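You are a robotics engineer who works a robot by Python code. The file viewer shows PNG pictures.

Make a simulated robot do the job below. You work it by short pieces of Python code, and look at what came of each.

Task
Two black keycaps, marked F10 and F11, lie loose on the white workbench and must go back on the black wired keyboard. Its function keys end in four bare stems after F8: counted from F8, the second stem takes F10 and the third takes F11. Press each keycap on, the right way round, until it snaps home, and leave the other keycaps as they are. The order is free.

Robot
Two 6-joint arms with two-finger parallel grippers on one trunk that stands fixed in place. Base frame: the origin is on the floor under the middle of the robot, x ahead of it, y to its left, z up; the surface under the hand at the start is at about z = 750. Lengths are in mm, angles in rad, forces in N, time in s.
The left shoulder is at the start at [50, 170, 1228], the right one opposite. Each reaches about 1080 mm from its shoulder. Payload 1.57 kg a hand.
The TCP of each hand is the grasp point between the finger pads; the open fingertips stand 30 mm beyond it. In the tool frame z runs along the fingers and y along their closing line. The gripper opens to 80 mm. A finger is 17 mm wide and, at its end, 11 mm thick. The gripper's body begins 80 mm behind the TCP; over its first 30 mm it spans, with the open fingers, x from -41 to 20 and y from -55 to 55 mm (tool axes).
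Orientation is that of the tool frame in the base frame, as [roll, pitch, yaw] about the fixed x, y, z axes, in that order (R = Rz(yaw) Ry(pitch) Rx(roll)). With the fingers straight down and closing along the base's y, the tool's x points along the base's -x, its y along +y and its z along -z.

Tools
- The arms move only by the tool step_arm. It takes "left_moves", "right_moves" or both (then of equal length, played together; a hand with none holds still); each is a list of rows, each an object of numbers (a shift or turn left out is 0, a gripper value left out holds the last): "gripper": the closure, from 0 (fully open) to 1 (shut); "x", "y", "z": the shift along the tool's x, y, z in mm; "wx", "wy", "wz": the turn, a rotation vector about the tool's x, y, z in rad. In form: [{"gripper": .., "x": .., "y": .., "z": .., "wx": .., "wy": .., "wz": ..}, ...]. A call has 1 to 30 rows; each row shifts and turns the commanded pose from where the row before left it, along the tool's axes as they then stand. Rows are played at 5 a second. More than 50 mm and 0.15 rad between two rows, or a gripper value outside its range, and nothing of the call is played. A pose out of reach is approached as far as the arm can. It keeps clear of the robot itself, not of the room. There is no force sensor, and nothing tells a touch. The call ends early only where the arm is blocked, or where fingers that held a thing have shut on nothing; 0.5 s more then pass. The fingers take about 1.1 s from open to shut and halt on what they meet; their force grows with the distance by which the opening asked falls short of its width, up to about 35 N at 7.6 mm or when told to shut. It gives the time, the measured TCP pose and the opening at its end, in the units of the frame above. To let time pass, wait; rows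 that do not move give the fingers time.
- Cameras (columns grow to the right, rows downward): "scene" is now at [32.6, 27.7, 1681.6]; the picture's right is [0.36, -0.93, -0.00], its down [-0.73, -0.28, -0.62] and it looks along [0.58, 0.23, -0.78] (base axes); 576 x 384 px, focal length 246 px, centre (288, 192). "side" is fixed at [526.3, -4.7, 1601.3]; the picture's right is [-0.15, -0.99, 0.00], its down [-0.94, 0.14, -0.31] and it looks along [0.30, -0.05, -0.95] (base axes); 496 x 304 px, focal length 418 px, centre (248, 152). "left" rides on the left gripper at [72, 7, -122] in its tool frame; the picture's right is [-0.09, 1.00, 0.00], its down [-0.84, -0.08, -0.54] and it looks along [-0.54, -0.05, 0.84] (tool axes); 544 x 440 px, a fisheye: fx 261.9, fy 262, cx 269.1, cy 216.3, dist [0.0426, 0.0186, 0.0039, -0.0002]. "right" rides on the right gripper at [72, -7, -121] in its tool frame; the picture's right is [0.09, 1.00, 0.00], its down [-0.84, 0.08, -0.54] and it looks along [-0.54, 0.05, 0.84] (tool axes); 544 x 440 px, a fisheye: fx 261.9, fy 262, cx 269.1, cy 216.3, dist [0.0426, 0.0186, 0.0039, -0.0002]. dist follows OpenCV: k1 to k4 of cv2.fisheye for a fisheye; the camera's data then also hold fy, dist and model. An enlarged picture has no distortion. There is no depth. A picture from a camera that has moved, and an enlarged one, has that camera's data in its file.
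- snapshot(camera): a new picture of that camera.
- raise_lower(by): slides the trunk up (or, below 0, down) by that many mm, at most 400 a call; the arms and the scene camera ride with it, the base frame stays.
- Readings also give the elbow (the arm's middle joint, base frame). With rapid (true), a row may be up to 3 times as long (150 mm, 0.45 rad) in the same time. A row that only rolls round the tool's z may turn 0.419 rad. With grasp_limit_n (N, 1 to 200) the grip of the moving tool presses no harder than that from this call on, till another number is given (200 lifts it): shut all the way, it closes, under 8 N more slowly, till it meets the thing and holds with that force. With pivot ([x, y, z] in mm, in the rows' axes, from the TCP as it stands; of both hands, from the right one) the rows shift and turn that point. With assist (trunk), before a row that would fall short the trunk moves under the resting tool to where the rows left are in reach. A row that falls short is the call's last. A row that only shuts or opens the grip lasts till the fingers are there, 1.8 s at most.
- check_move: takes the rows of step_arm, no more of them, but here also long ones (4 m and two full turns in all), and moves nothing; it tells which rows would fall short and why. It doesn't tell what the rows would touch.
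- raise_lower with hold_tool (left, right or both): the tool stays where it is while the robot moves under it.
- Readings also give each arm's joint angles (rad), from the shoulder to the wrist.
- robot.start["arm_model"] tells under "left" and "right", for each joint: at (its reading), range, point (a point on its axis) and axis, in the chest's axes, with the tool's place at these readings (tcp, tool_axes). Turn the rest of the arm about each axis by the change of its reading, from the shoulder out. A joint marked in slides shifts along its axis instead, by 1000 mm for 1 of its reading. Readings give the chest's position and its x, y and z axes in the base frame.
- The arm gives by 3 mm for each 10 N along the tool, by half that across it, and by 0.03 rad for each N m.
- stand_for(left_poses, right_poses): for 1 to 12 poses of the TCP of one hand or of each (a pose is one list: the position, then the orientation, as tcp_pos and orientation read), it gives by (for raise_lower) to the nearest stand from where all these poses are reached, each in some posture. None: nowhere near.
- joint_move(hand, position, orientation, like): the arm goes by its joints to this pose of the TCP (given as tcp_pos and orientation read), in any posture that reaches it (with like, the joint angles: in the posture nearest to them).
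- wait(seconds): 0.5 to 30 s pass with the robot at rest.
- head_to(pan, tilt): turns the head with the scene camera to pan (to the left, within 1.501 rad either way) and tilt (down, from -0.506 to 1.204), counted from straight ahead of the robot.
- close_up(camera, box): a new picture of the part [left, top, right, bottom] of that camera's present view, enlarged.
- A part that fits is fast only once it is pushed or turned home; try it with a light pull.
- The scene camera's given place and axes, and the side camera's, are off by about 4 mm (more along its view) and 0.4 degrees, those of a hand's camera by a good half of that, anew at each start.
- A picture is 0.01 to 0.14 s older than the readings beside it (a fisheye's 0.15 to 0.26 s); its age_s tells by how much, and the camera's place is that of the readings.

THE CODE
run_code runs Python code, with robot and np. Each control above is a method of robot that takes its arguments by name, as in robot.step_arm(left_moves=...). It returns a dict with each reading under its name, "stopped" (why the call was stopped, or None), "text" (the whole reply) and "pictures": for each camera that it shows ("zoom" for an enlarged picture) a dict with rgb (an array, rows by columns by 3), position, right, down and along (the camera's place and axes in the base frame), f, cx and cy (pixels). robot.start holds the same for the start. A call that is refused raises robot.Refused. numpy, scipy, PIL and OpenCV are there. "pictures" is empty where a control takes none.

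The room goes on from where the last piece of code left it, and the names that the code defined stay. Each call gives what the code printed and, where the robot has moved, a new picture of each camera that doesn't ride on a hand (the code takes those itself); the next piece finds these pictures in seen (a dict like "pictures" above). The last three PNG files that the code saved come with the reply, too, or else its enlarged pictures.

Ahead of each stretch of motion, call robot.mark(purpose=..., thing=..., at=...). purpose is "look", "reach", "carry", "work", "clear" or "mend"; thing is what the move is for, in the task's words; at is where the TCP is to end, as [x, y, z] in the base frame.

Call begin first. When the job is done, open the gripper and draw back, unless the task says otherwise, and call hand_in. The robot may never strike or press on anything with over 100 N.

Request:
begin()

```text
The code runs in /workdir/runs/start0.
t: 0.0
left_tcp_pos: [792.8, 170.4, 1005.7]
left_orientation: [-3.14, 0.0, -3.141]
left_grip_width: 80.2
left_joint angles: [0.0, 0.0, 0.155, 0.187, 0.0, -1.571, 0.0]
left_elbow: [692.9, 169.4, 1230.5]
right_tcp_pos: [686.3, -239.9, 1006.4]
right_orientation: [-3.14, 0.0, -3.141]
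right_grip_width: 80.1
right_joint angles: [0.108, 0.0, 0.127, 0.112, -0.002, -1.569, -0.108]
right_elbow: [588.8, -228.1, 1227.3]
trunk travel left (down, up): [-733.0, 237.0]
chest position: [0.1, 0.3, 1227.2]
chest axes: [[1.0, 0.0004, -0.0008], [-0.0004, 1.0, 0.0001], [0.0008, -0.0001, 1.0]]
head pan, tilt: [0.372, 0.895]
at 0 s; pictures: scene, side
```

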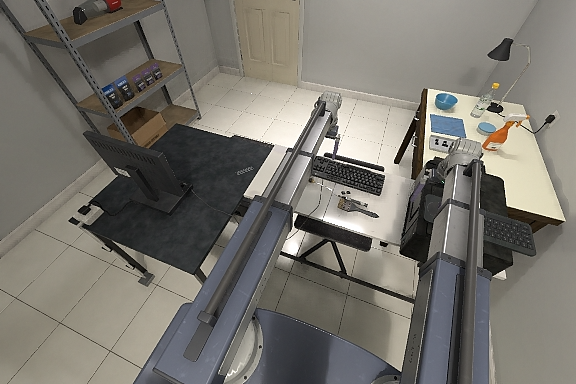

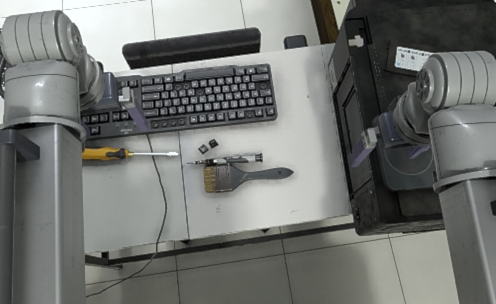

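```python
from PIL import Image
import cv2
def save(p,name,scale=1):
    im=Image.fromarray(np.asarray(p['rgb']).astype(np.uint8))
    if scale!=1: im=im.resize((int(im.width*scale),int(im.height*scale)),Image.LANCZOS)
    im.save(name)
print(robot.start.keys())
print(robot.start['arm_model'])
r=robot.close_up(camera='side',box=[70,50,290,200]); z1=r['pictures']['zoom']; save(z1,'a.png')
print({k:v for k,v in z1.items() if k!='rgb'}, z1['rgb'].shape)
r=robot.close_up(camera='side',box=[170,115,250,175]); z2=r['pictures']['zoom']; save(z2,'b.png')
r=robot.snapshot(camera='left'); L0=r['pictures']['left']; save(L0,'c.png',2)
print({k:v for k,v in L0.items() if k!='rgb'})
print(r['text'])
```

```text
dict_keys(['stopped', 'text', 't', 'left_tcp_pos', 'left_orientation', 'left_grip_width', 'left_joint angles', 'left_elbow', 'right_tcp_pos', 'right_orientation', 'right_grip_width', 'right_joint angles', 'right_elbow', 'trunk travel left (down, up)', 'chest position', 'chest axes', 'head pan, tilt', 'pictures', 'arm_model'])
{'left': {'at': [0.0, 0.0, 0.15568, 0.18692, 0.0, -1.5708, 0.0], 'range': [[-1.8675, 1.8675], [0.0, 0.0], [0.0, 0.24435], [0.0, 0.24435], [-2.86234, 2.86234], [-2.00713, 2.00713], [-3.00197, 3.00197]], 'point': [[49.1, 170.1, -109.3], [49.0, 170.1, 0.7], [484.6, 170.1, 1.1], [691.6, 170.1, 1.2], [691.6, 170.1, 1.2], [791.6, 170.1, 1.3], [791.7, 170.1, -63.7]], 'axis': [[-0.0008, 0.0001, 1.0], [0.0, 0.0, 0.0], [1.0, 0.0, 0.0008], [1.0, 0.0, 0.0008], [-1.0, 0.0, -0.0008], [0.0, -1.0, 0.0], [-0.0007, 0.0, 1.0]], 'slides': [False, False, True, True, False, False, False], 'tcp': [791.8, 170.1, -218.7], 'tool_axes': [[-1.0, 0.0, -0.0007], [0.0, 1.0, 0.0], [0.0007, 0.0, -1.0]]}, 'right': {'at': [0.10751, 0.0, 0.12671, 0.11188, -0.00244, -1.56957, -0.10734], 'range':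 [[-1.8675, 1.8675], [0.0, 0.0], [0.0, 0.24435], [0.0, 0.24435], [-2.86234, 2.86234], [-2.00713, 2.00713], [-3.00197, 3.00197]], 'point': [[49.1, -169.9, -109.3], [49.0, -169.9, 0.7], [453.4, -213.5, 1.1], [584.6, -227.7, 1.2], [584.6, -227.7, 1.2], [684.0, -238.4, 1.2], [684.1, -238.6, -63.8]], 'axis': [[0.0008, -0.0001, -1.0], [0.0, 0.0, 0.0], [0.9942, -0.1073, 0.0008], [0.9942, -0.1073, 0.0008], [0.9942, -0.1073, 0.0008], [-0.1073, -0.9942, 0.0025], [0.0017, -0.0027, -1.0]], 'slides': [False, False, True, True, False, False, False], 'tcp': [684.4, -239.0, -218.8], 'tool_axes': [[-1.0, 0.0001, -0.0017], [0.0002, 1.0, -0.0027], [0.0017, -0.0027, -1.0]]}}
{'position': array([ 526.3,   -4.7, 1601.3]), 'right': array([-0.1481, -0.989 ,  0.    ]), 'down': array([-0.9416,  0.141 , -0.3057]), 'along': array([ 0.3024, -0.0453, -0.9521]), 'f': 846.4, 'cx': 385.8, 'cy': 206.7, 'age_s': 0.072} (304, 496, 3)
{'position': array([ 720.1,  177.1, 1128.3]), 'right': array([9.240e-02, 9.957e-01, 5.000e-04]), 'down': array([ 0.8371, -0.078 ,  0.5415]), 'along': array([ 0.5392, -0.0496, -0.8407]), 'f': 261.9, 'cx': 269.1, 'cy': 216.3, 'fy': 262.0, 'dist': array([ 0.0426,  0.0186,  0.0039, -0.0002]), 'model': 'fisheye', 'age_s': 0.184}
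taken
at 0 s; pictures: a.png, b.png, c.png
```

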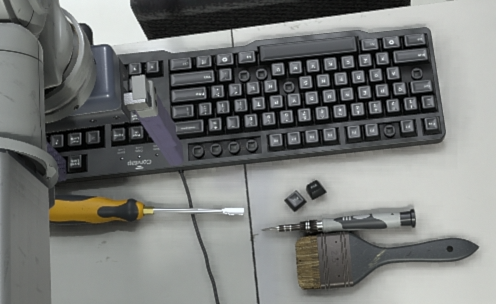

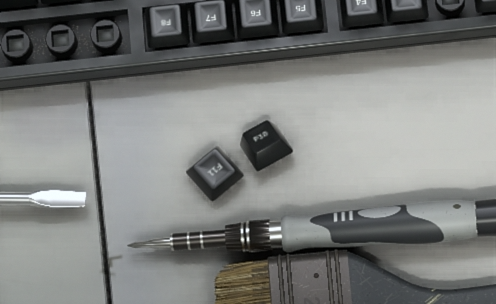

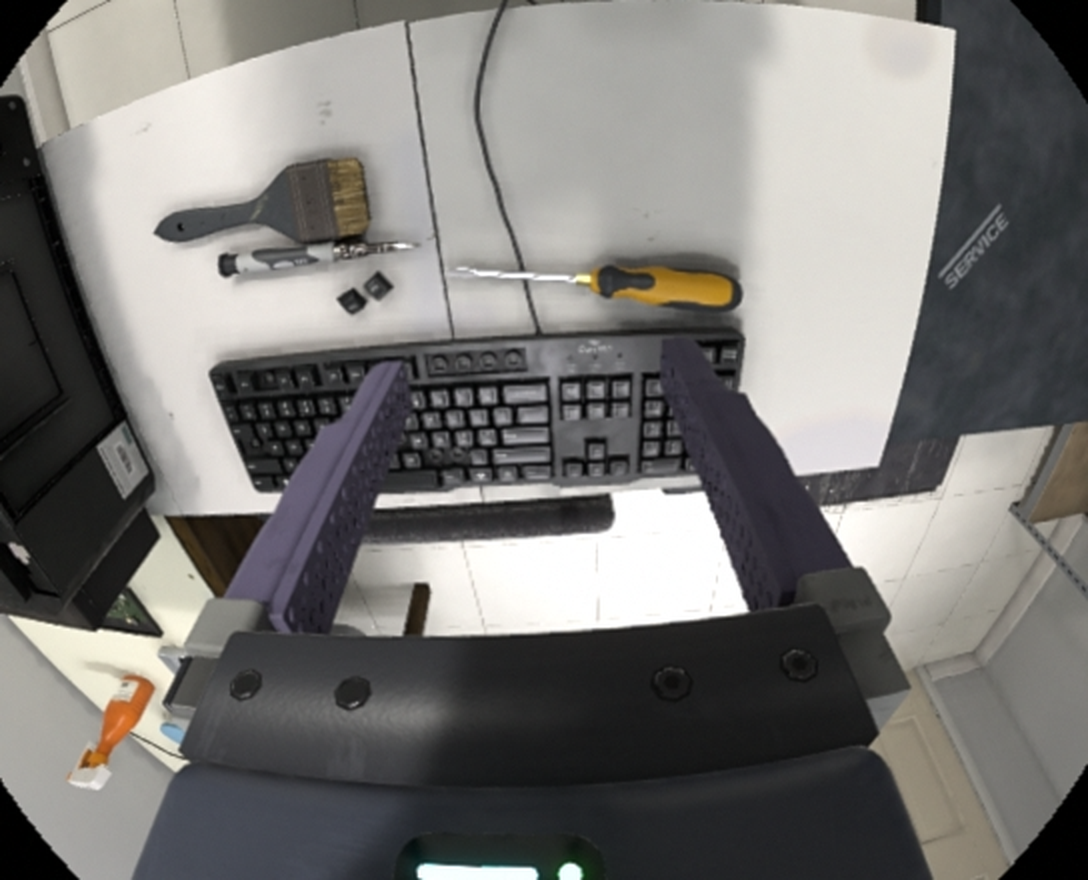

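```python
def cam(p): return {k:v for k,v in p.items() if k!='rgb'}
def zoom(camera,box,name,scale=2):
    r=robot.close_up(camera=camera,box=box); z=r['pictures']['zoom']; save(z,name,scale); return z
zl1=zoom('left',[160,122,210,162],'a.png'); print(cam(zl1), zl1['rgb'].shape)
zl2=zoom('left',[195,145,285,217],'b.png'); print(cam(zl2))
zs1=zoom('side',[186,133,230,160],'c.png'); print(cam(zs1))
```

```text
{'position': array([ 720.1,  177.1, 1128.3]), 'right': array([9.240e-02, 9.957e-01, 5.000e-04]), 'down': array([ 0.8371, -0.078 ,  0.5415]), 'along': array([ 0.5392, -0.0496, -0.8407]), 'f': 2029.4, 'cx': 970.5, 'cy': 888.2, 'age_s': 0.184} (544, 544, 3)
{'position': array([ 720.1,  177.1, 1128.3]), 'right': array([9.240e-02, 9.957e-01, 5.000e-04]), 'down': array([ 0.8371, -0.078 ,  0.5415]), 'along': array([ 0.5392, -0.0496, -0.8407]), 'f': 1519.4, 'cx': 449.6, 'cy': 486.1, 'age_s': 0.184}
{'position': array([ 526.3,   -4.7, 1601.3]), 'right': array([-0.1481, -0.989 ,  0.    ]), 'down': array([-0.9416,  0.141 , -0.3057]), 'along': array([ 0.3024, -0.0453, -0.9521]), 'f': 4702.1, 'cx': 698.4, 'cy': 213.9, 'age_s': 0.072}
at 0 s; pictures: a.png, b.png, c.png
```

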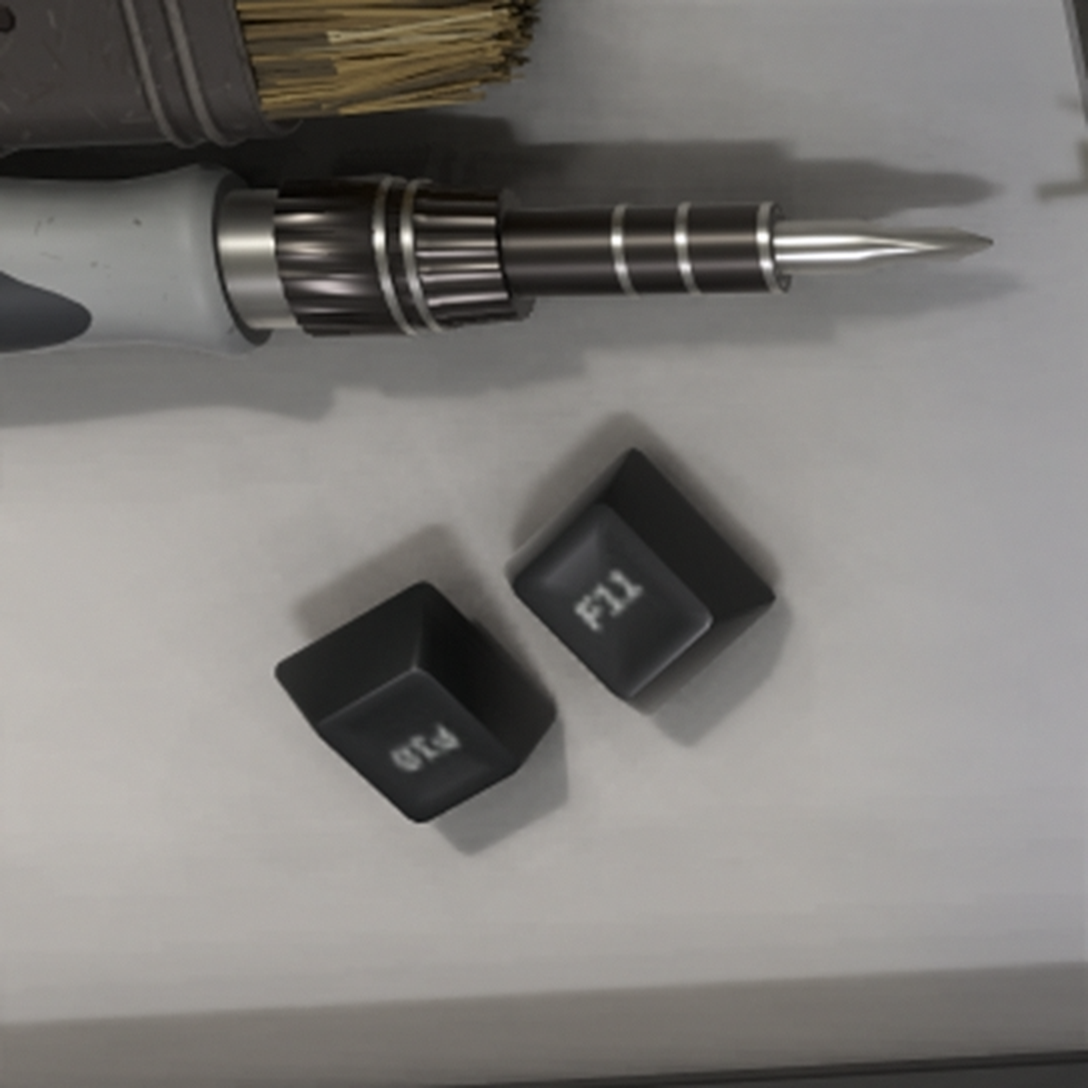

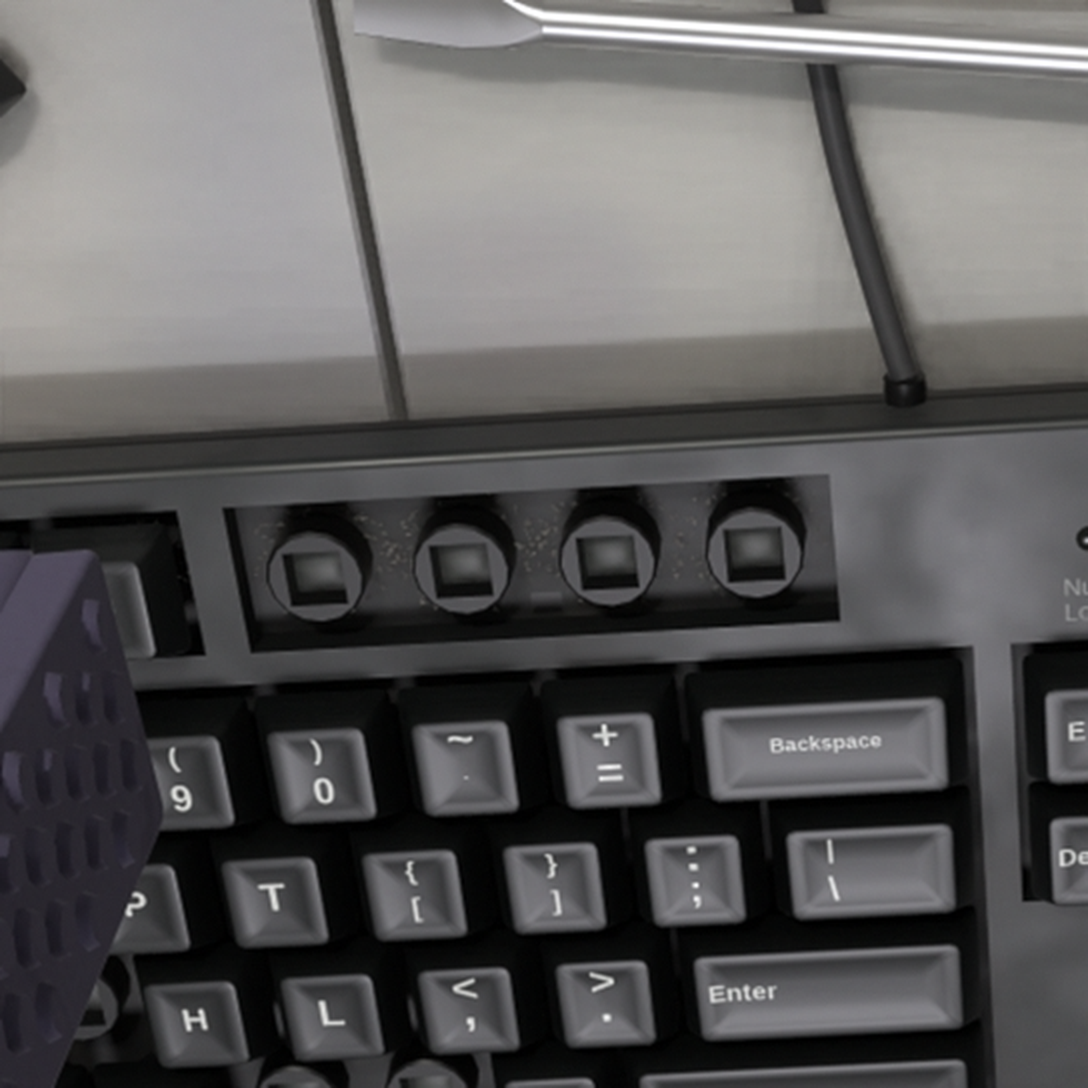

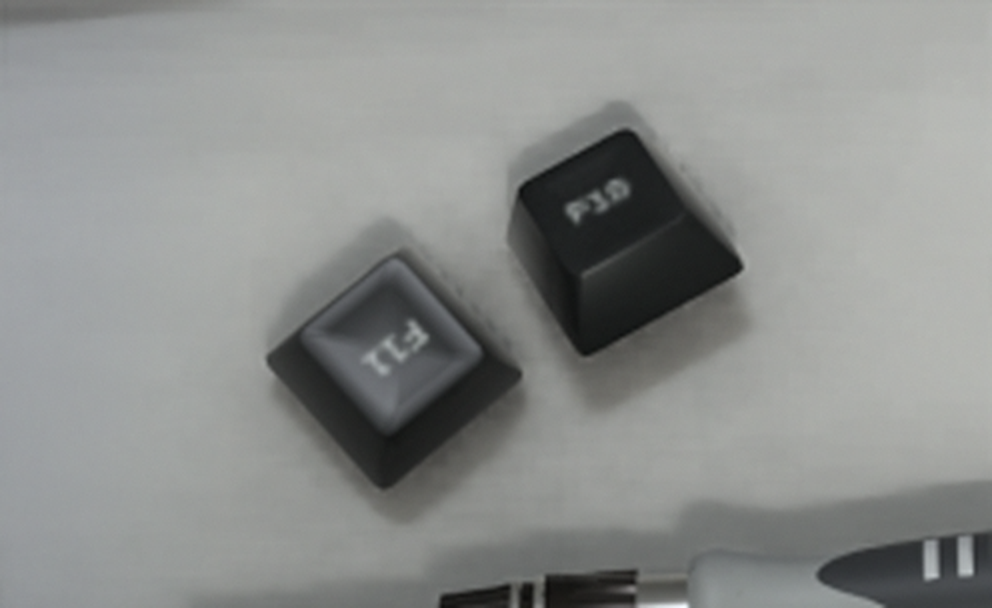

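```python
r=robot.snapshot(camera='right'); R0=r['pictures']['right']; save(R0,'a.png',2); print(cam(R0))
def proj(p,X):
    X=np.asarray(X,float); d=X-p['position']
    x=d@p['right']; y=d@p['down']; z=d@p['along']
    if p.get('model')=='fisheye':
        rr=np.hypot(x,y); th=np.arctan2(rr,z); k=p['dist']
        td=th*(1+k[0]*th**2+k[1]*th**4+k[2]*th**6+k[3]*th**8)
        return np.stack([p['cx']+p['f']*td*x/rr,p['cy']+p['fy']*td*y/rr],-1)
    return np.stack([p['cx']+p['f']*x/z,p['cy']+p['f']*y/z],-1)
def ray(p,u,v):
    if p.get('model')=='fisheye':
        a=(u-p['cx'])/p['f']; b=(v-p['cy'])/p['fy']; td=np.hypot(a,b); k=p['dist']; th=td
        for i in range(30): th=td/(1+k[0]*th**2+k[1]*th**4+k[2]*th**6+k[3]*th**8)
        d=np.sin(th)*(a/td*p['right']+b/td*p['down'])+np.cos(th)*p['along']
    else:
        d=(u-p['cx'])/p['f']*p['right']+(v-p['cy'])/p['f']*p['down']+p['along']
    return d/np.linalg.norm(d)
def onz(p,u,v,z):
    d=ray(p,u,v); return p['position']+d*(z-p['position'][2])/d[2]
def tri(obs):
    A=np.zeros((3,3)); b=np.zeros(3)
    for p,u,v in obs:
        d=ray(p,u,v); M=np.eye(3)-np.outer(d,d); A+=M; b+=M@p['position']
    X=np.linalg.solve(A,b)
    res=[np.linalg.norm(np.cross(X-p['position'],ray(p,u,v))) for p,u,v in obs]
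    return X,np.round(res,2)
np.set_printoptions(precision=2,suppress=True)
print(onz(zs1,196,173,760), onz(zs1,299,100,760))
print(tri([(zs1,392/2,347/2),(zl1,608/2,601/2)]))
print(tri([(zs1,597/2,202/2),(zl1,425/2,748/2)]))
S0=robot.start['pictures']['scene']
X=onz(zs1,240,140,760); print(proj(S0,X),proj(R0,X))
u,v=proj(S0,X); zc1=zoom('scene',[int(u-24),int(v-16),int(u+24),int(v+16)],'b.png')
u,v=proj(R0,X); zr1=zoom('right',[int(u-25),int(v-25),int(u+25),int(v+25)],'c.png')
```

```text
{'position': array([ 613.7, -244.4, 1127.6]), 'right': array([-0.0921,  0.9957, -0.0025]), 'down': array([0.8376, 0.0788, 0.5405]), 'along': array([ 0.5385,  0.0477, -0.8413]), 'f': 261.9, 'cx': 269.1, 'cy': 216.3, 'fy': 262.0, 'dist': array([ 0.0426,  0.0186,  0.0039, -0.0002]), 'model': 'fisheye', 'age_s': 0.243}
[815.54  47.71 760.  ] [827.12  26.73 760.  ]
(array([816.49,  47.39, 761.55]), array([1.52, 1.52]))
(array([828.31,  26.63, 760.95]), array([1.63, 1.63]))
[345.65 191.64] [414.1  214.71]
at 0 s; pictures: a.png, b.png, c.png
```

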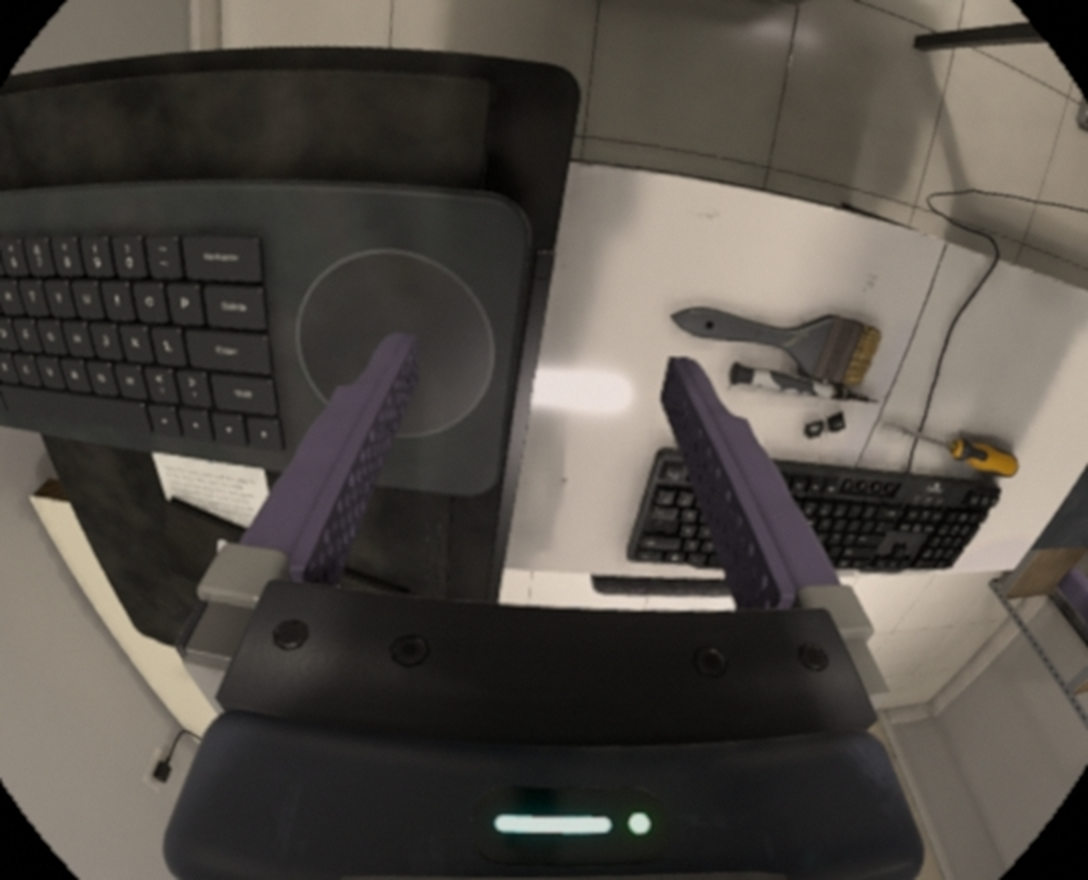

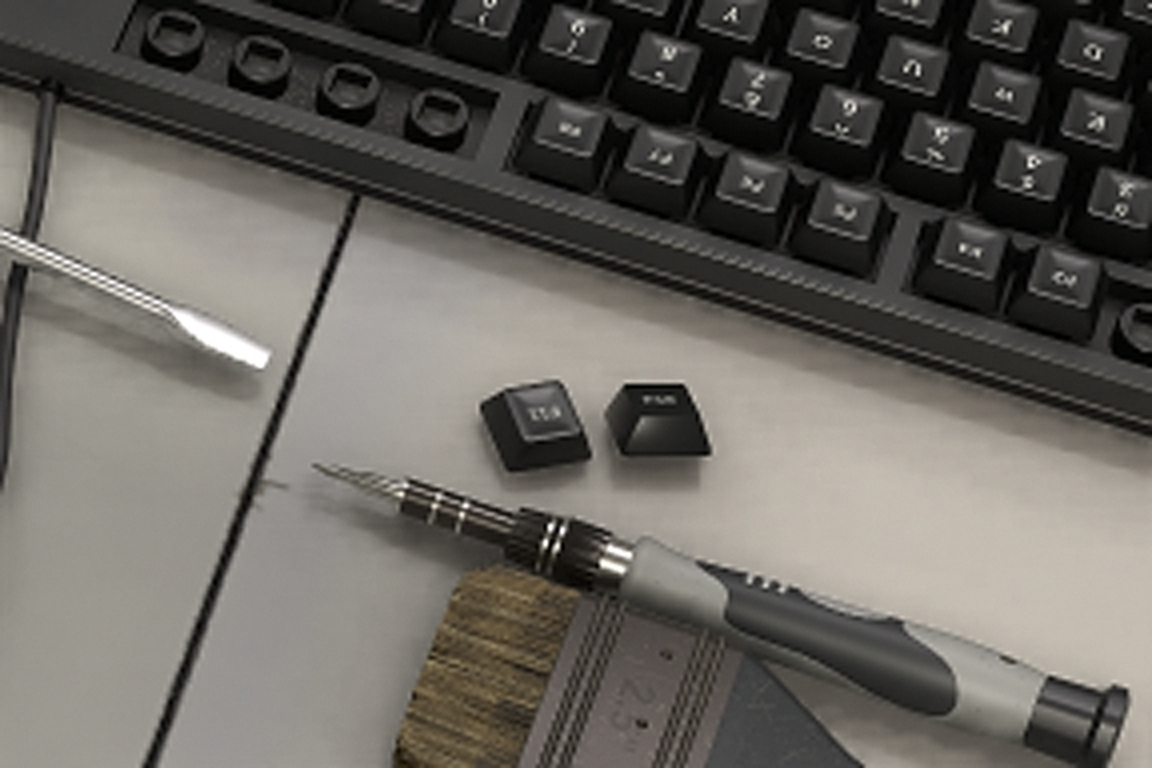

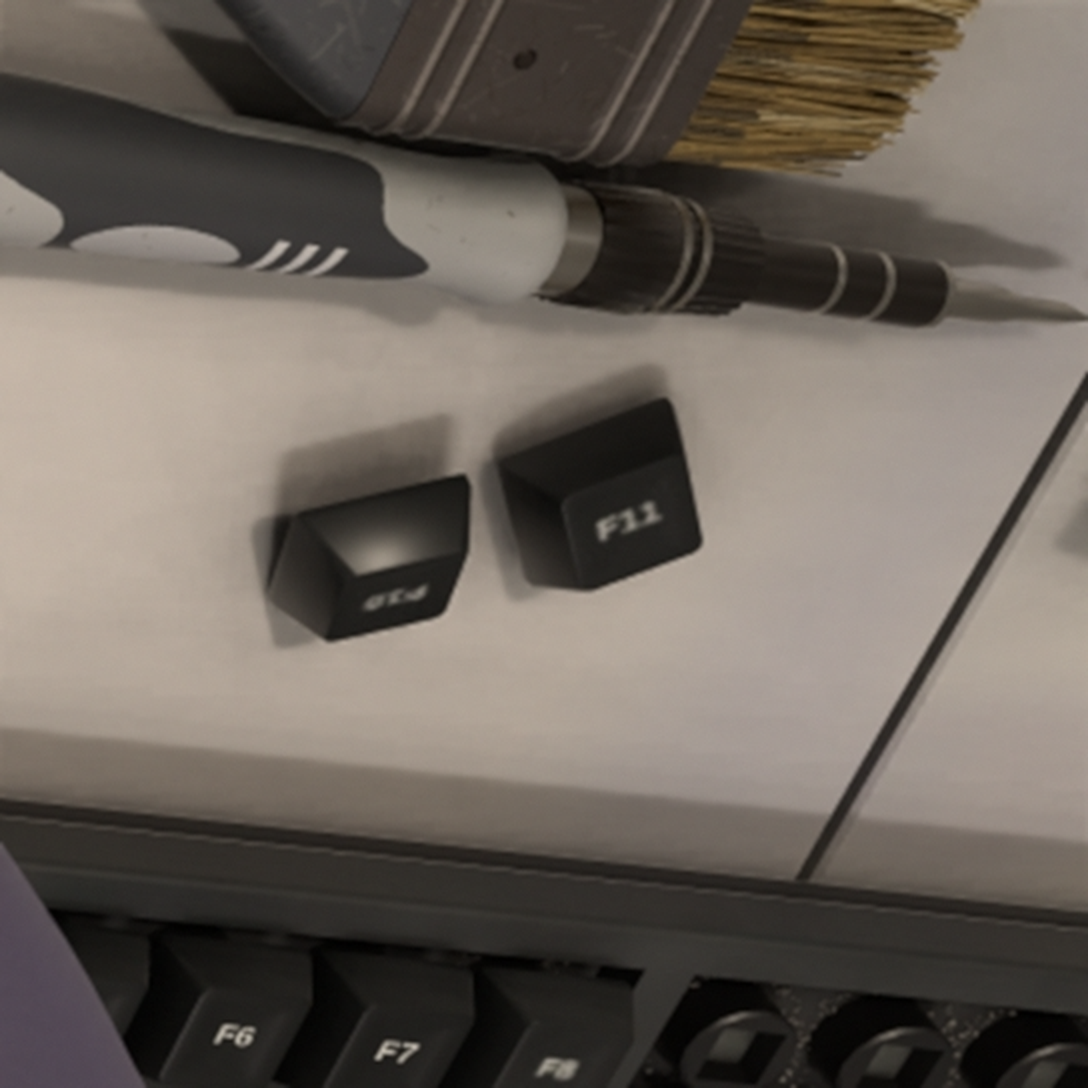

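```python
from scipy.optimize import least_squares
from scipy.spatial.transform import Rotation as Rot
sg={'TL':(-1,1),'TR':(1,1),'BR':(1,-1),'BL':(-1,-1)}
def cappt(name,sh):
    wb,db,wt,dt,h,oy,sl=sh
    s=sg[name[1:]]
    if name[0]=='s': return np.array([s[0]*wb/2,s[1]*db/2,0])
    return np.array([s[0]*wt/2,oy+s[1]*dt/2,h+sl*s[1]])
views={'l':zl1,'s':zs1,'r':zr1,'c':zc1}
obs={('F11','l'):dict(tTL=(512,586),tTR=(607,503),tBR=(712,618),tBL=(628,700),sTR=(635,447),sBR=(776,598)),
('F11','s'):dict(tTL=(484,352),tTR=(388,437),tBR=(299,334),tBL=(397,252),sTL=(523,375),sTR=(385,490),sBR=(266,358)),
('F11','r'):dict(tTL=(562,495),tTR=(685,452),tBR=(702,550),tBL=(585,591),sTL=(497,460),sTR=(669,397),sBL=(530,583)),
('F11','c'):dict(tTL=(580,430),tTR=(525,442),tBR=(510,388),tBL=(557,379),sTL=(592,460),sTR=(508,472),sBR=(479,403)),
('F10','s'):dict(tTL=(519,186),tTR=(631,126),tBR=(686,214),tBL=(581,274),sTL=(507,243),sBL=(585,357),sBR=(745,267)),
('F10','l'):dict(tTL=(522,768),tTR=(417,824),tBR=(318,727),tBL=(418,669),sTL=(556,715),sBL=(426,580),sBR=(274,668)),
('F10','r'):dict(tTL=(442,614),tTR=(328,641),tBR=(357,574),tBL=(467,552),sBR=(296,514),sBL=(468,475),sTR=(268,592)),
('F10','c'):dict(tTL=(628,384),tTR=(684,383),tBR=(686,415),tBL=(638,417),sTL=(604,417),sBL=(619,455),sBR=(712,456))}
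def res(x):
    sh=x[:7]; P={'F11':x[7:13],'F10':x[13:19]}; off={'l':x[19:21],'s':x[21:23],'r':x[23:25],'c':x[25:27]}
    o=[]
    for (c,v),d in obs.items():
        R=Rot.from_euler('xyz',P[c][3:]).as_matrix()
        for n,uv in d.items():
            X=P[c][:3]+R@cappt(n,sh)
            p=views[v]; dist=(X-p['position'])@p['along']
            o+=list(proj(p,X)+off[v]*p['f']/dist-(np.array(uv)/2-0.25))
    o+=list(off['l']/2)+list(off['r']/3)+list(off['s']/6)+list(off['c']/8)
    return np.array(o)
x0=np.r_[18,18,12,13,9,0,0, 816,47,753,0,0,2.0, 828,27,753,0,0,-1.2, np.zeros(8)]
s=least_squares(res,x0); x=s.x
print(x[:7]); print(x[7:10],np.degrees(x[10:13])); print(x[13:16],np.degrees(x[16:19])); print(x[19:]); print(np.sqrt(np.mean(s.fun**2)))
fit0=x.copy()
zs2=zoom('side',[316,0,496,240],'a.png'); 
zc2=zoom('scene',[380,130,560,290],'b.png');
zs3=zoom('side',[140,102,210,145],'c.png');
```

```text
[17.38 17.34 11.75 13.2   7.71  0.44  0.09]
[817.12  48.82 755.76] [ -1.7   -0.53 123.16]
[824.58  25.74 756.7 ] [-23.84  -0.35 -68.41]
[-0.01  1.17  1.14  1.85 -0.58 -2.74 -0.17  3.92]
1.0769122946180174
at 0 s; pictures: a.png, b.png, c.png
```

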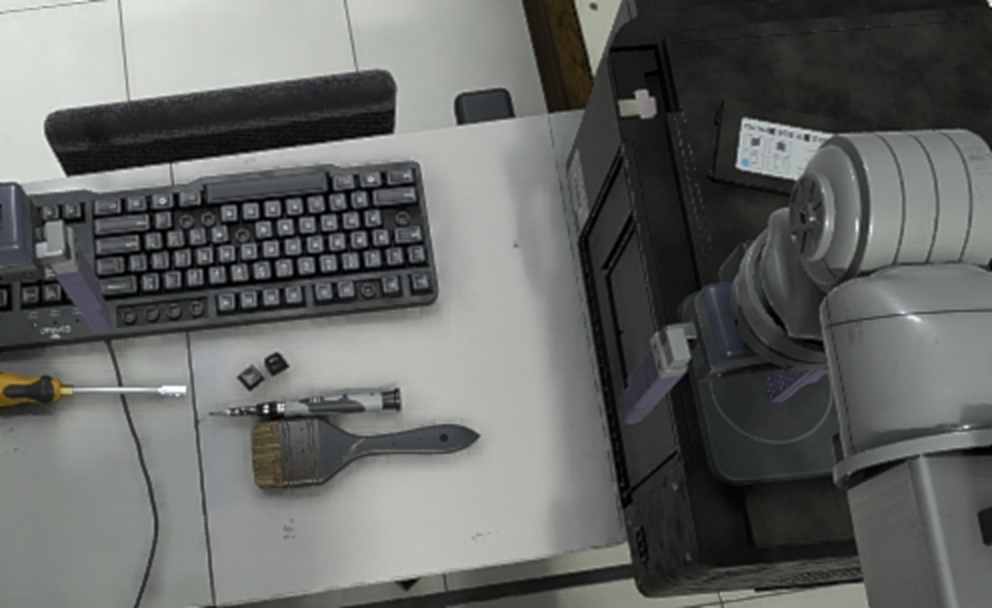

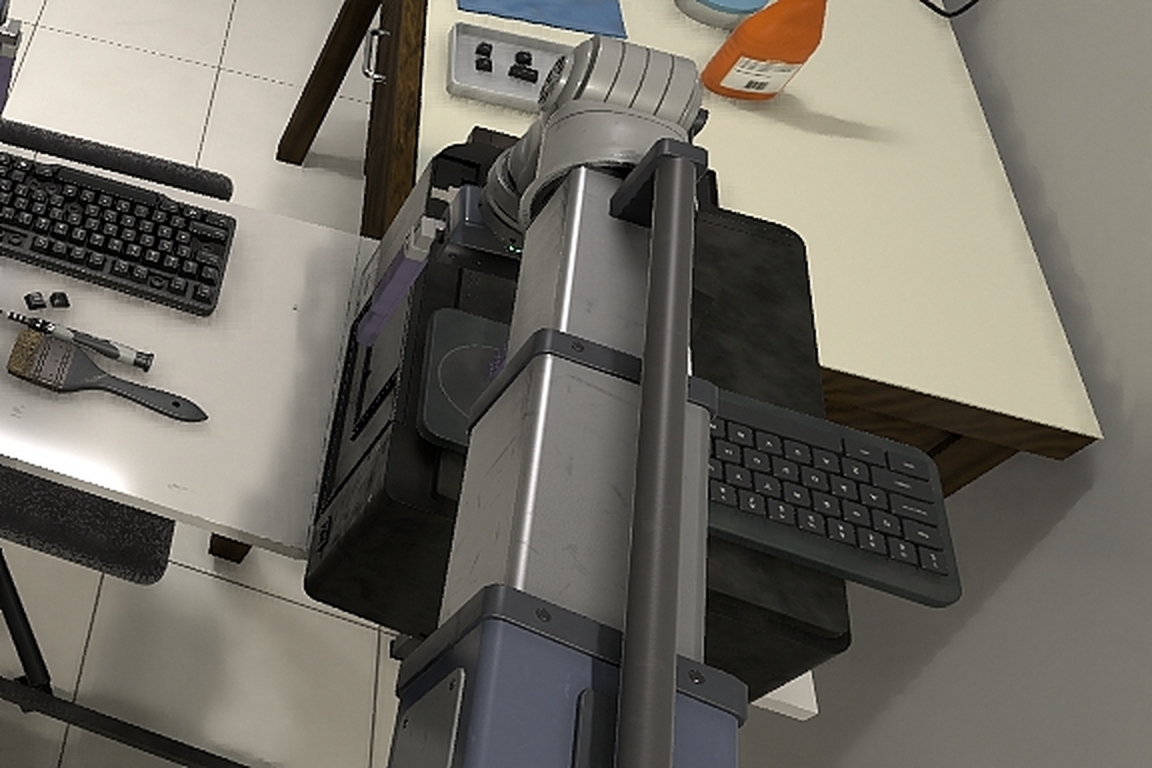

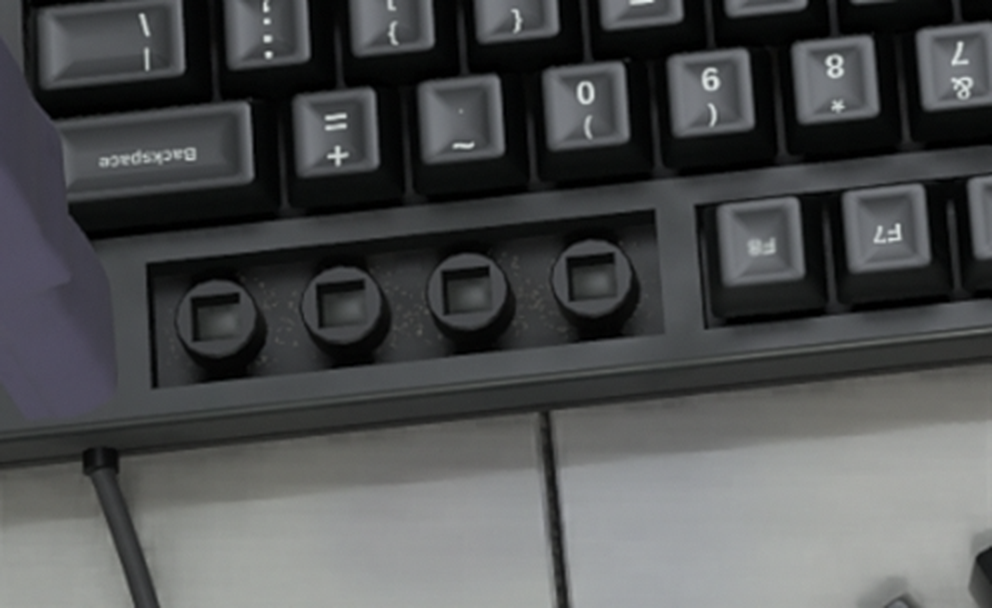

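```python
Xp,_=tri([(zs3,467/2,290/2),(zl2,462/2,569/2)]); print(Xp,_)
def zat(camera,base,X,hw,name,asp=1.0,scale=2):
    u,v=proj(base,X); return zoom(camera,[int(round(u-hw)),int(round(v-hw*asp)),int(round(u+hw)),int(round(v+hw*asp))],name,scale)
SD=robot.start['pictures']['side']
Xc=Xp+[5,-8,0]
zl3=zat('left',L0,Xc,36,'a.png'); zr3=zat('right',R0,Xc,26,'b.png'); zc3=zat('scene',S0,Xc,15,'c.png',2/3)
```

```text
[881.98 105.13 768.44] [1.55 1.55]
at 0 s; pictures: a.png, b.png, c.png
```

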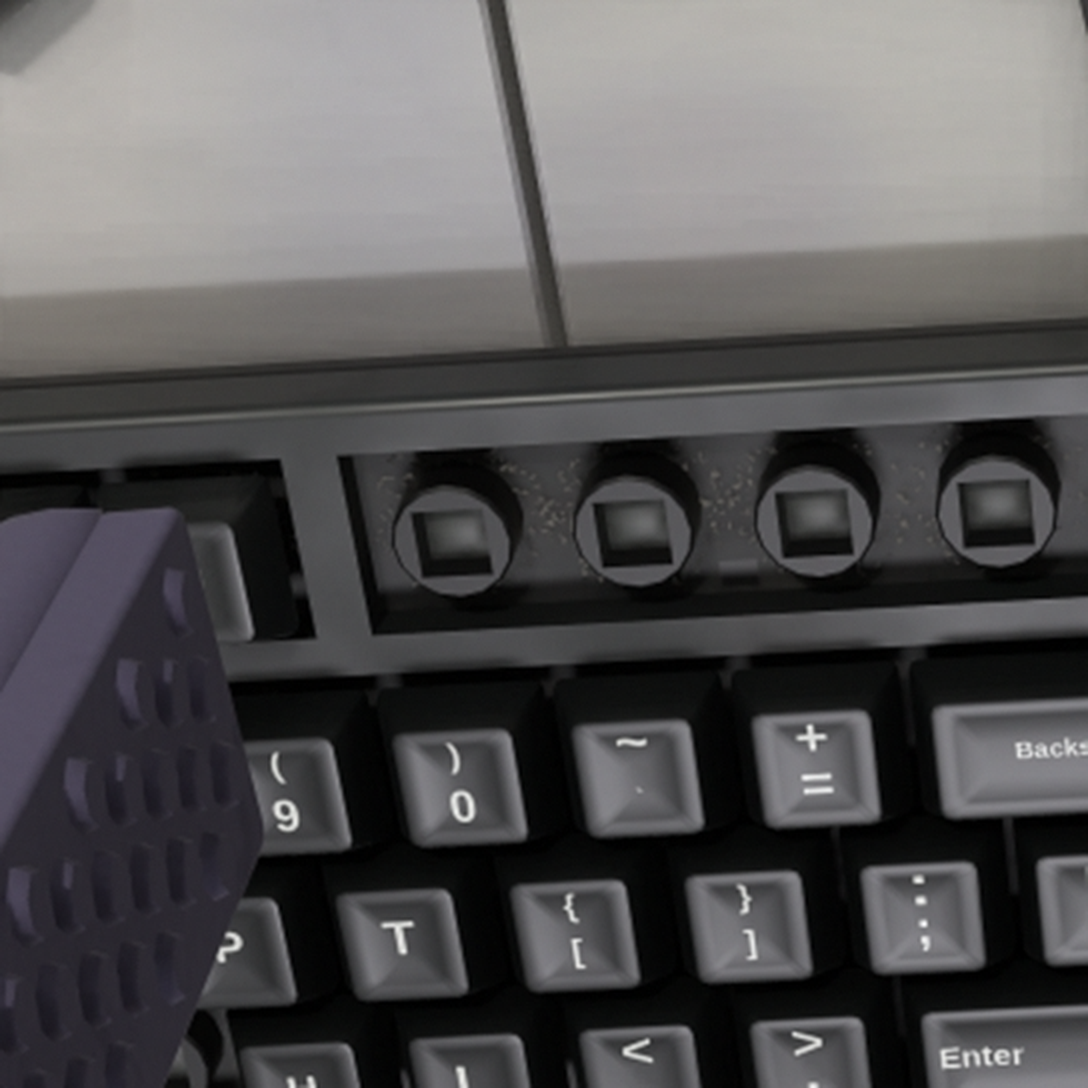

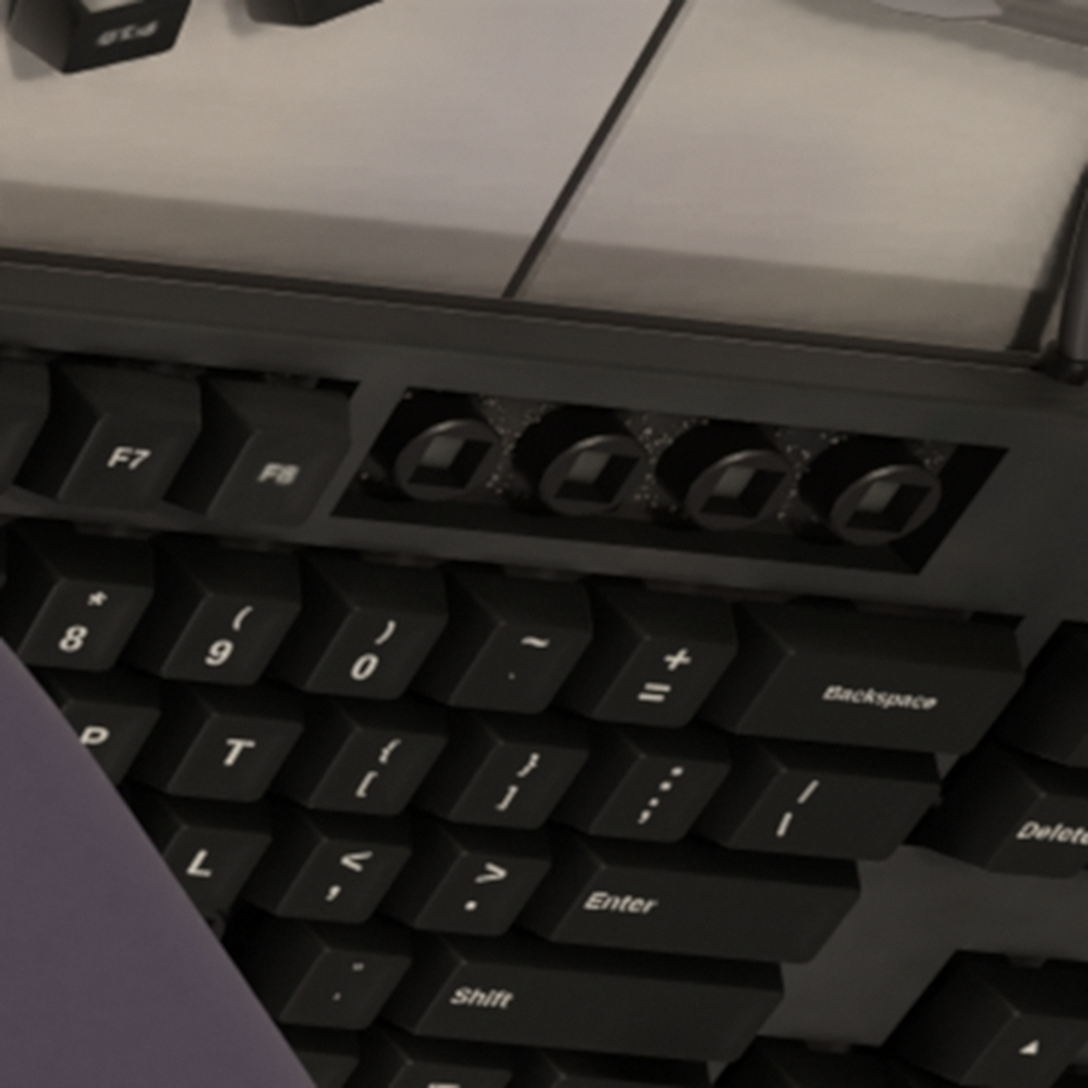

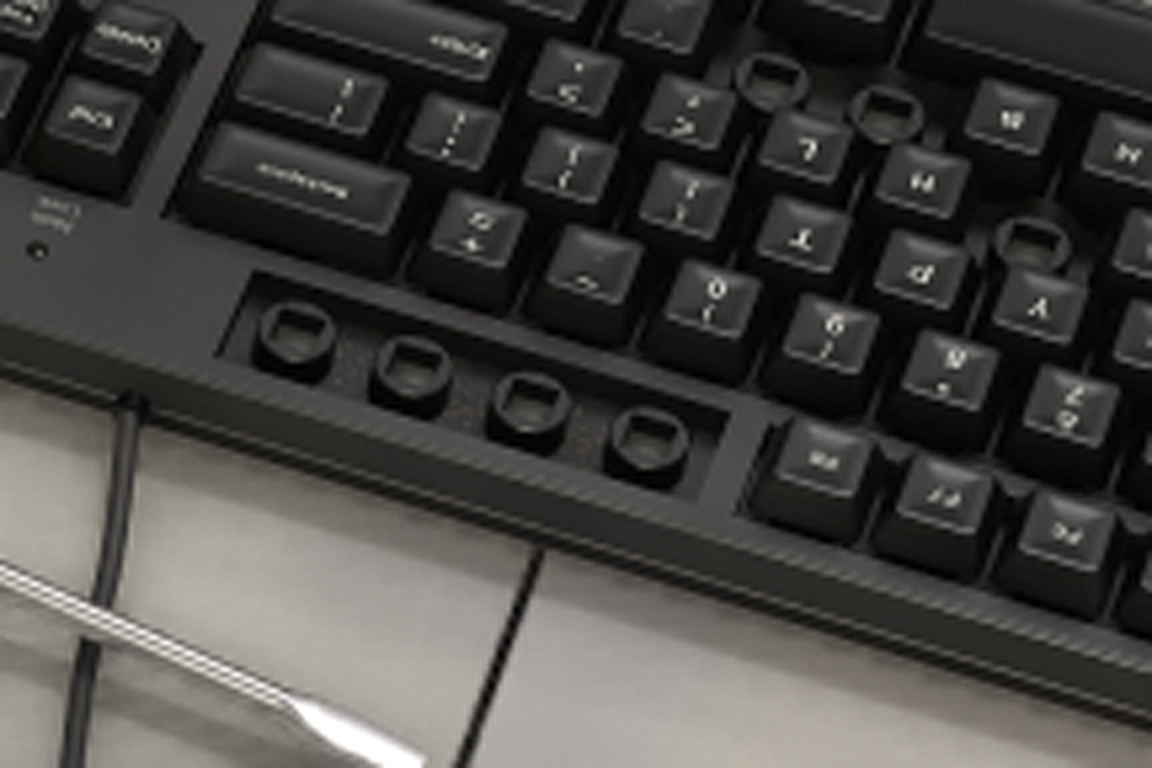

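```python
def H(u,v): return (u/2-0.25,v/2-0.25)
O={'P9':[('l',zl3,452,541),('r',zr3,448,461),('c',zc3,648,435),('s',zs3,592,278)],
'P10':[('l',zl3,634,531),('r',zr3,591,475),('c',zc3,531,399),('s',zs3,467,292)],
'P11':[('l',zl3,814,521),('r',zr3,737,490),('c',zc3,414,364),('s',zs3,342,305)],
'P12':[('l',zl3,995,511),('r',zr3,885,505),('c',zc3,297,328),('s',zs3,216,319)],
'rTL':[('l',zl3,338,457),('r',zr3,407,386),('c',zc3,697,503),('s',zs3,664,333)],
'rTR':[('l',zl2,830,474),('r',zr3,1009,448),('c',zc3,217,356),('s',zs3,152,389)],
'rBR':[('l',zl2,840,620),('r',zr3,919,574),('c',zc3,253,269),('s',zs3,146,263)],
'rBL':[('l',zl3,372,635),('r',zr3,331,515),('c',zc3,732,411),('s',zs3,656,209)],
'+':[('l',zl3,811,737),('r',zr3,677,659),('c',zc3,472,244),('s',zs3,338,155)],
'0':[('l',zl3,462,807),('r',zr3,364,667),('c',zc3,715,289),('s',zs3,586,93)],
'~':[('l',zl3,631,742),('r',zr3,535,642),('c',zc3,586,283),('s',zs3,463,145)],
'F8':[('r',zr3,278,474),('c',zc3,823,460),('s',zs3,762,247)],
'F7':[('r',zr3,128,458),('c',zc3,944,497),('s',zs3,887,234)],
'F11':[('s',zs1,392,347),('l',zl1,608,601),('r',zr1,629,521),('c',zc1,544,412)],
'F10':[('s',zs1,597,202),('l',zl1,425,748),('r',zr1,396,598),('c',zc1,659,400)],
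'F11sTR':[('s',zs1,385,490),('l',zl1,635,447),('r',zr1,669,397),('c',zc1,508,472)],
'F10sBR':[('s',zs1,745,267),('l',zl1,274,668),('r',zr1,296,514),('c',zc1,712,456)],
'sdtip':[('l',zl1,993,241),('c',zc1,313,464),('s',z2,254,490)],
'sdend':[('l',zl1,778,246),('c',zc1,404,491),('r',zr1,946,294),('s',z2,343,483)],
'sdring':[('l',zl1,505,252),('c',zc1,510,527),('r',zr1,762,272),('s',z2,452,476)],
}
def corr(p,d):
    q=dict(p); R=Rot.from_rotvec(d[3:]).as_matrix()
    q['position']=p['position']+d[:3]
    for k in ('right','down','along'): q[k]=R@p[k]
    return q
names=list(O); cams='lrcs'; pri={'l':(2.2,0.004),'r':(2.2,0.004),'c':(4,0.007),'s':(4,0.007)}
X0=np.array([tri([(p,*H(u,v)) for c,p,u,v in O[n]])[0] for n in names])
def resb(x):
    D={c:x[6*i:6*i+6] for i,c in enumerate(cams)}; X=x[24:].reshape(-1,3); o=[]
    for n,Xi in zip(names,X):
        for c,p,u,v in O[n]: o+=list((proj(corr(p,D[c]),Xi)-H(u,v))/(0.6 if n[:2]!='sd' else 3))
    for c in cams: o+=list(D[c][:3]/pri[c][0])+list(D[c][3:]/pri[c][1])
    return np.array(o)
s=least_squares(resb,np.r_[np.zeros(24),X0.ravel()],x_scale='jac')
D0={c:s.x[6*i:6*i+6] for i,c in enumerate(cams)}; PT=dict(zip(names,s.x[24:].reshape(-1,3)))
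for n in names: print(n,PT[n])
for c in cams: print(c,D0[c][:3],np.degrees(D0[c][3:]))
print(np.sqrt(np.mean(s.fun**2)))
print(robot.check_move(left_moves=[{'z':20},{'z':20},{'z':50},{'z':130}])['text'])
print(robot.check_move(right_moves=[{'x':100},{'x':100},{'x':30},{'x':30}])['text'])
print(robot.stand_for(left_poses=[[817,49,783,-3.1416,0,-3.1416+0.58]]))
```

```text
P9 [880.32  87.35 770.26]
P10 [881.15 106.24 769.84]
P11 [881.66 125.07 769.98]
P12 [882.   143.97 770.4 ]
rTL [869.95  77.41 769.92]
rTR [872.18 154.54 770.15]
rBR [892.43 153.97 770.24]
rBL [890.09  76.76 770.28]
+ [902.28 122.43 778.25]
0 [907.15  84.48 778.13]
~ [901.14 103.62 778.16]
F8 [878.41  60.84 777.82]
F7 [877.76  41.99 777.77]
F11 [815.89  48.79 763.68]
F10 [827.66  28.23 763.27]
F11sTR [804.54  51.98 756.2 ]
F10sBR [820.08  15.38 760.27]
sdtip [789.5   88.72 759.66]
sdend [787.59  70.67 761.79]
sdring [785.36  48.26 764.51]
l [-0.01  0.36 -1.09] [-0.    0.2   0.07]
r [-0.96 -1.45  1.49] [ 0.23 -0.27  0.04]
c [1.23 3.   0.18] [-0.08 -0.12  0.  ]
s [ 1.97  0.6  -1.48] [ 0.03 -0.02  0.11]
0.6185012662999201
left hand would fall short: row 1, 2, 3, 4 (row 1: the arm can't take that pose from this posture; short by 20.0 mm and 0.0 rad; no clear posture reaches the last pose from here; with assist the robot looks for a place from which the rows are in reach)
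right hand would fall short: row 4 (row 4: joint 2, 3 at its end (1 is at the shoulder); short by 26.0 mm and 0.0 rad; no clear posture reaches the last pose from here; with assist the robot looks for a place from which the rows are in reach)
{'stopped': None, 'text': 'by: None', 'by': None, 'pictures': {}}
at 0 s; pictures: scene, side
```

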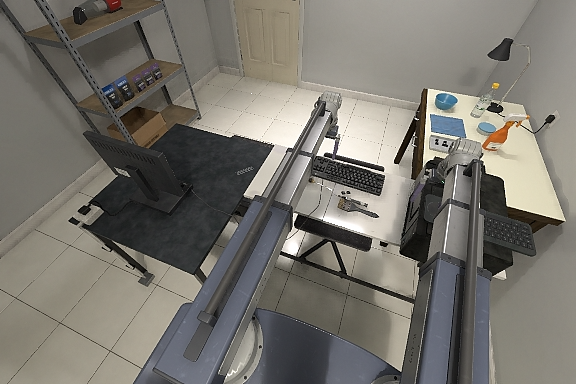

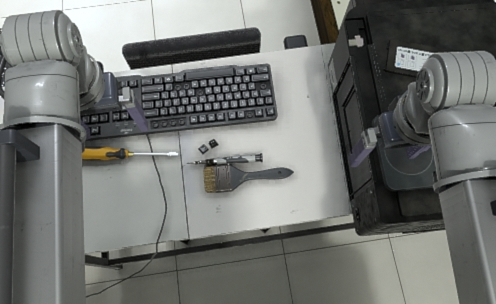

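```python
T=np.array(robot.start['left_tcp_pos'])
Xf=T+[0,-44,-22]
zf_l=zat('left',L0,Xf,40,'a.png'); zf_s=zat('side',SD,Xf,26,'b.png',0.613); zf_c=zat('scene',S0,Xf,14,'c.png',2/3)
print(robot.check_move(left_moves=[{'z':2}])['text'])
print(robot.check_move(left_moves=[{'z':5}])['text'])
print(robot.check_move(left_moves=[{'z':-10}])['text'])
try: print(robot.check_move(left_moves=[{'z':20}],assist='trunk')['text'])
except Exception as e: print(e)
print(robot.stand_for(left_poses=[[817,49,805.7,-3.1416,0,-3.1416+0.58]]))
help(robot.step_arm); help(robot.raise_lower)
```

```text
every row is in reach
left hand would fall short: row 1 (row 1: the arm can't take that pose from this posture; short by 5.0 mm and 0.0 rad; no clear posture reaches the last pose from here; with assist the robot looks for a place from which the rows are in reach)
left hand would fall short: row 1 (row 1: the arm can't take that pose from this posture; short by 10.0 mm and 0.0 rad; no clear posture reaches the last pose from here; with assist the robot looks for a place from which the rows are in reach)
left hand would fall short: row 1 (row 1: the arm can't take that pose from this posture; short by 20.0 mm and 0.0 rad; no clear posture reaches the last pose from here; with assist the robot looks for a place from which the rows are in reach)
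{'stopped': None, 'text': 'by: None', 'by': None, 'pictures': {}}
Help on function call in module __main__:

call(**given)

Help on function call in module __main__:

call(**given)
at 0 s; pictures: scene, side, a.png, b.png, c.png
```

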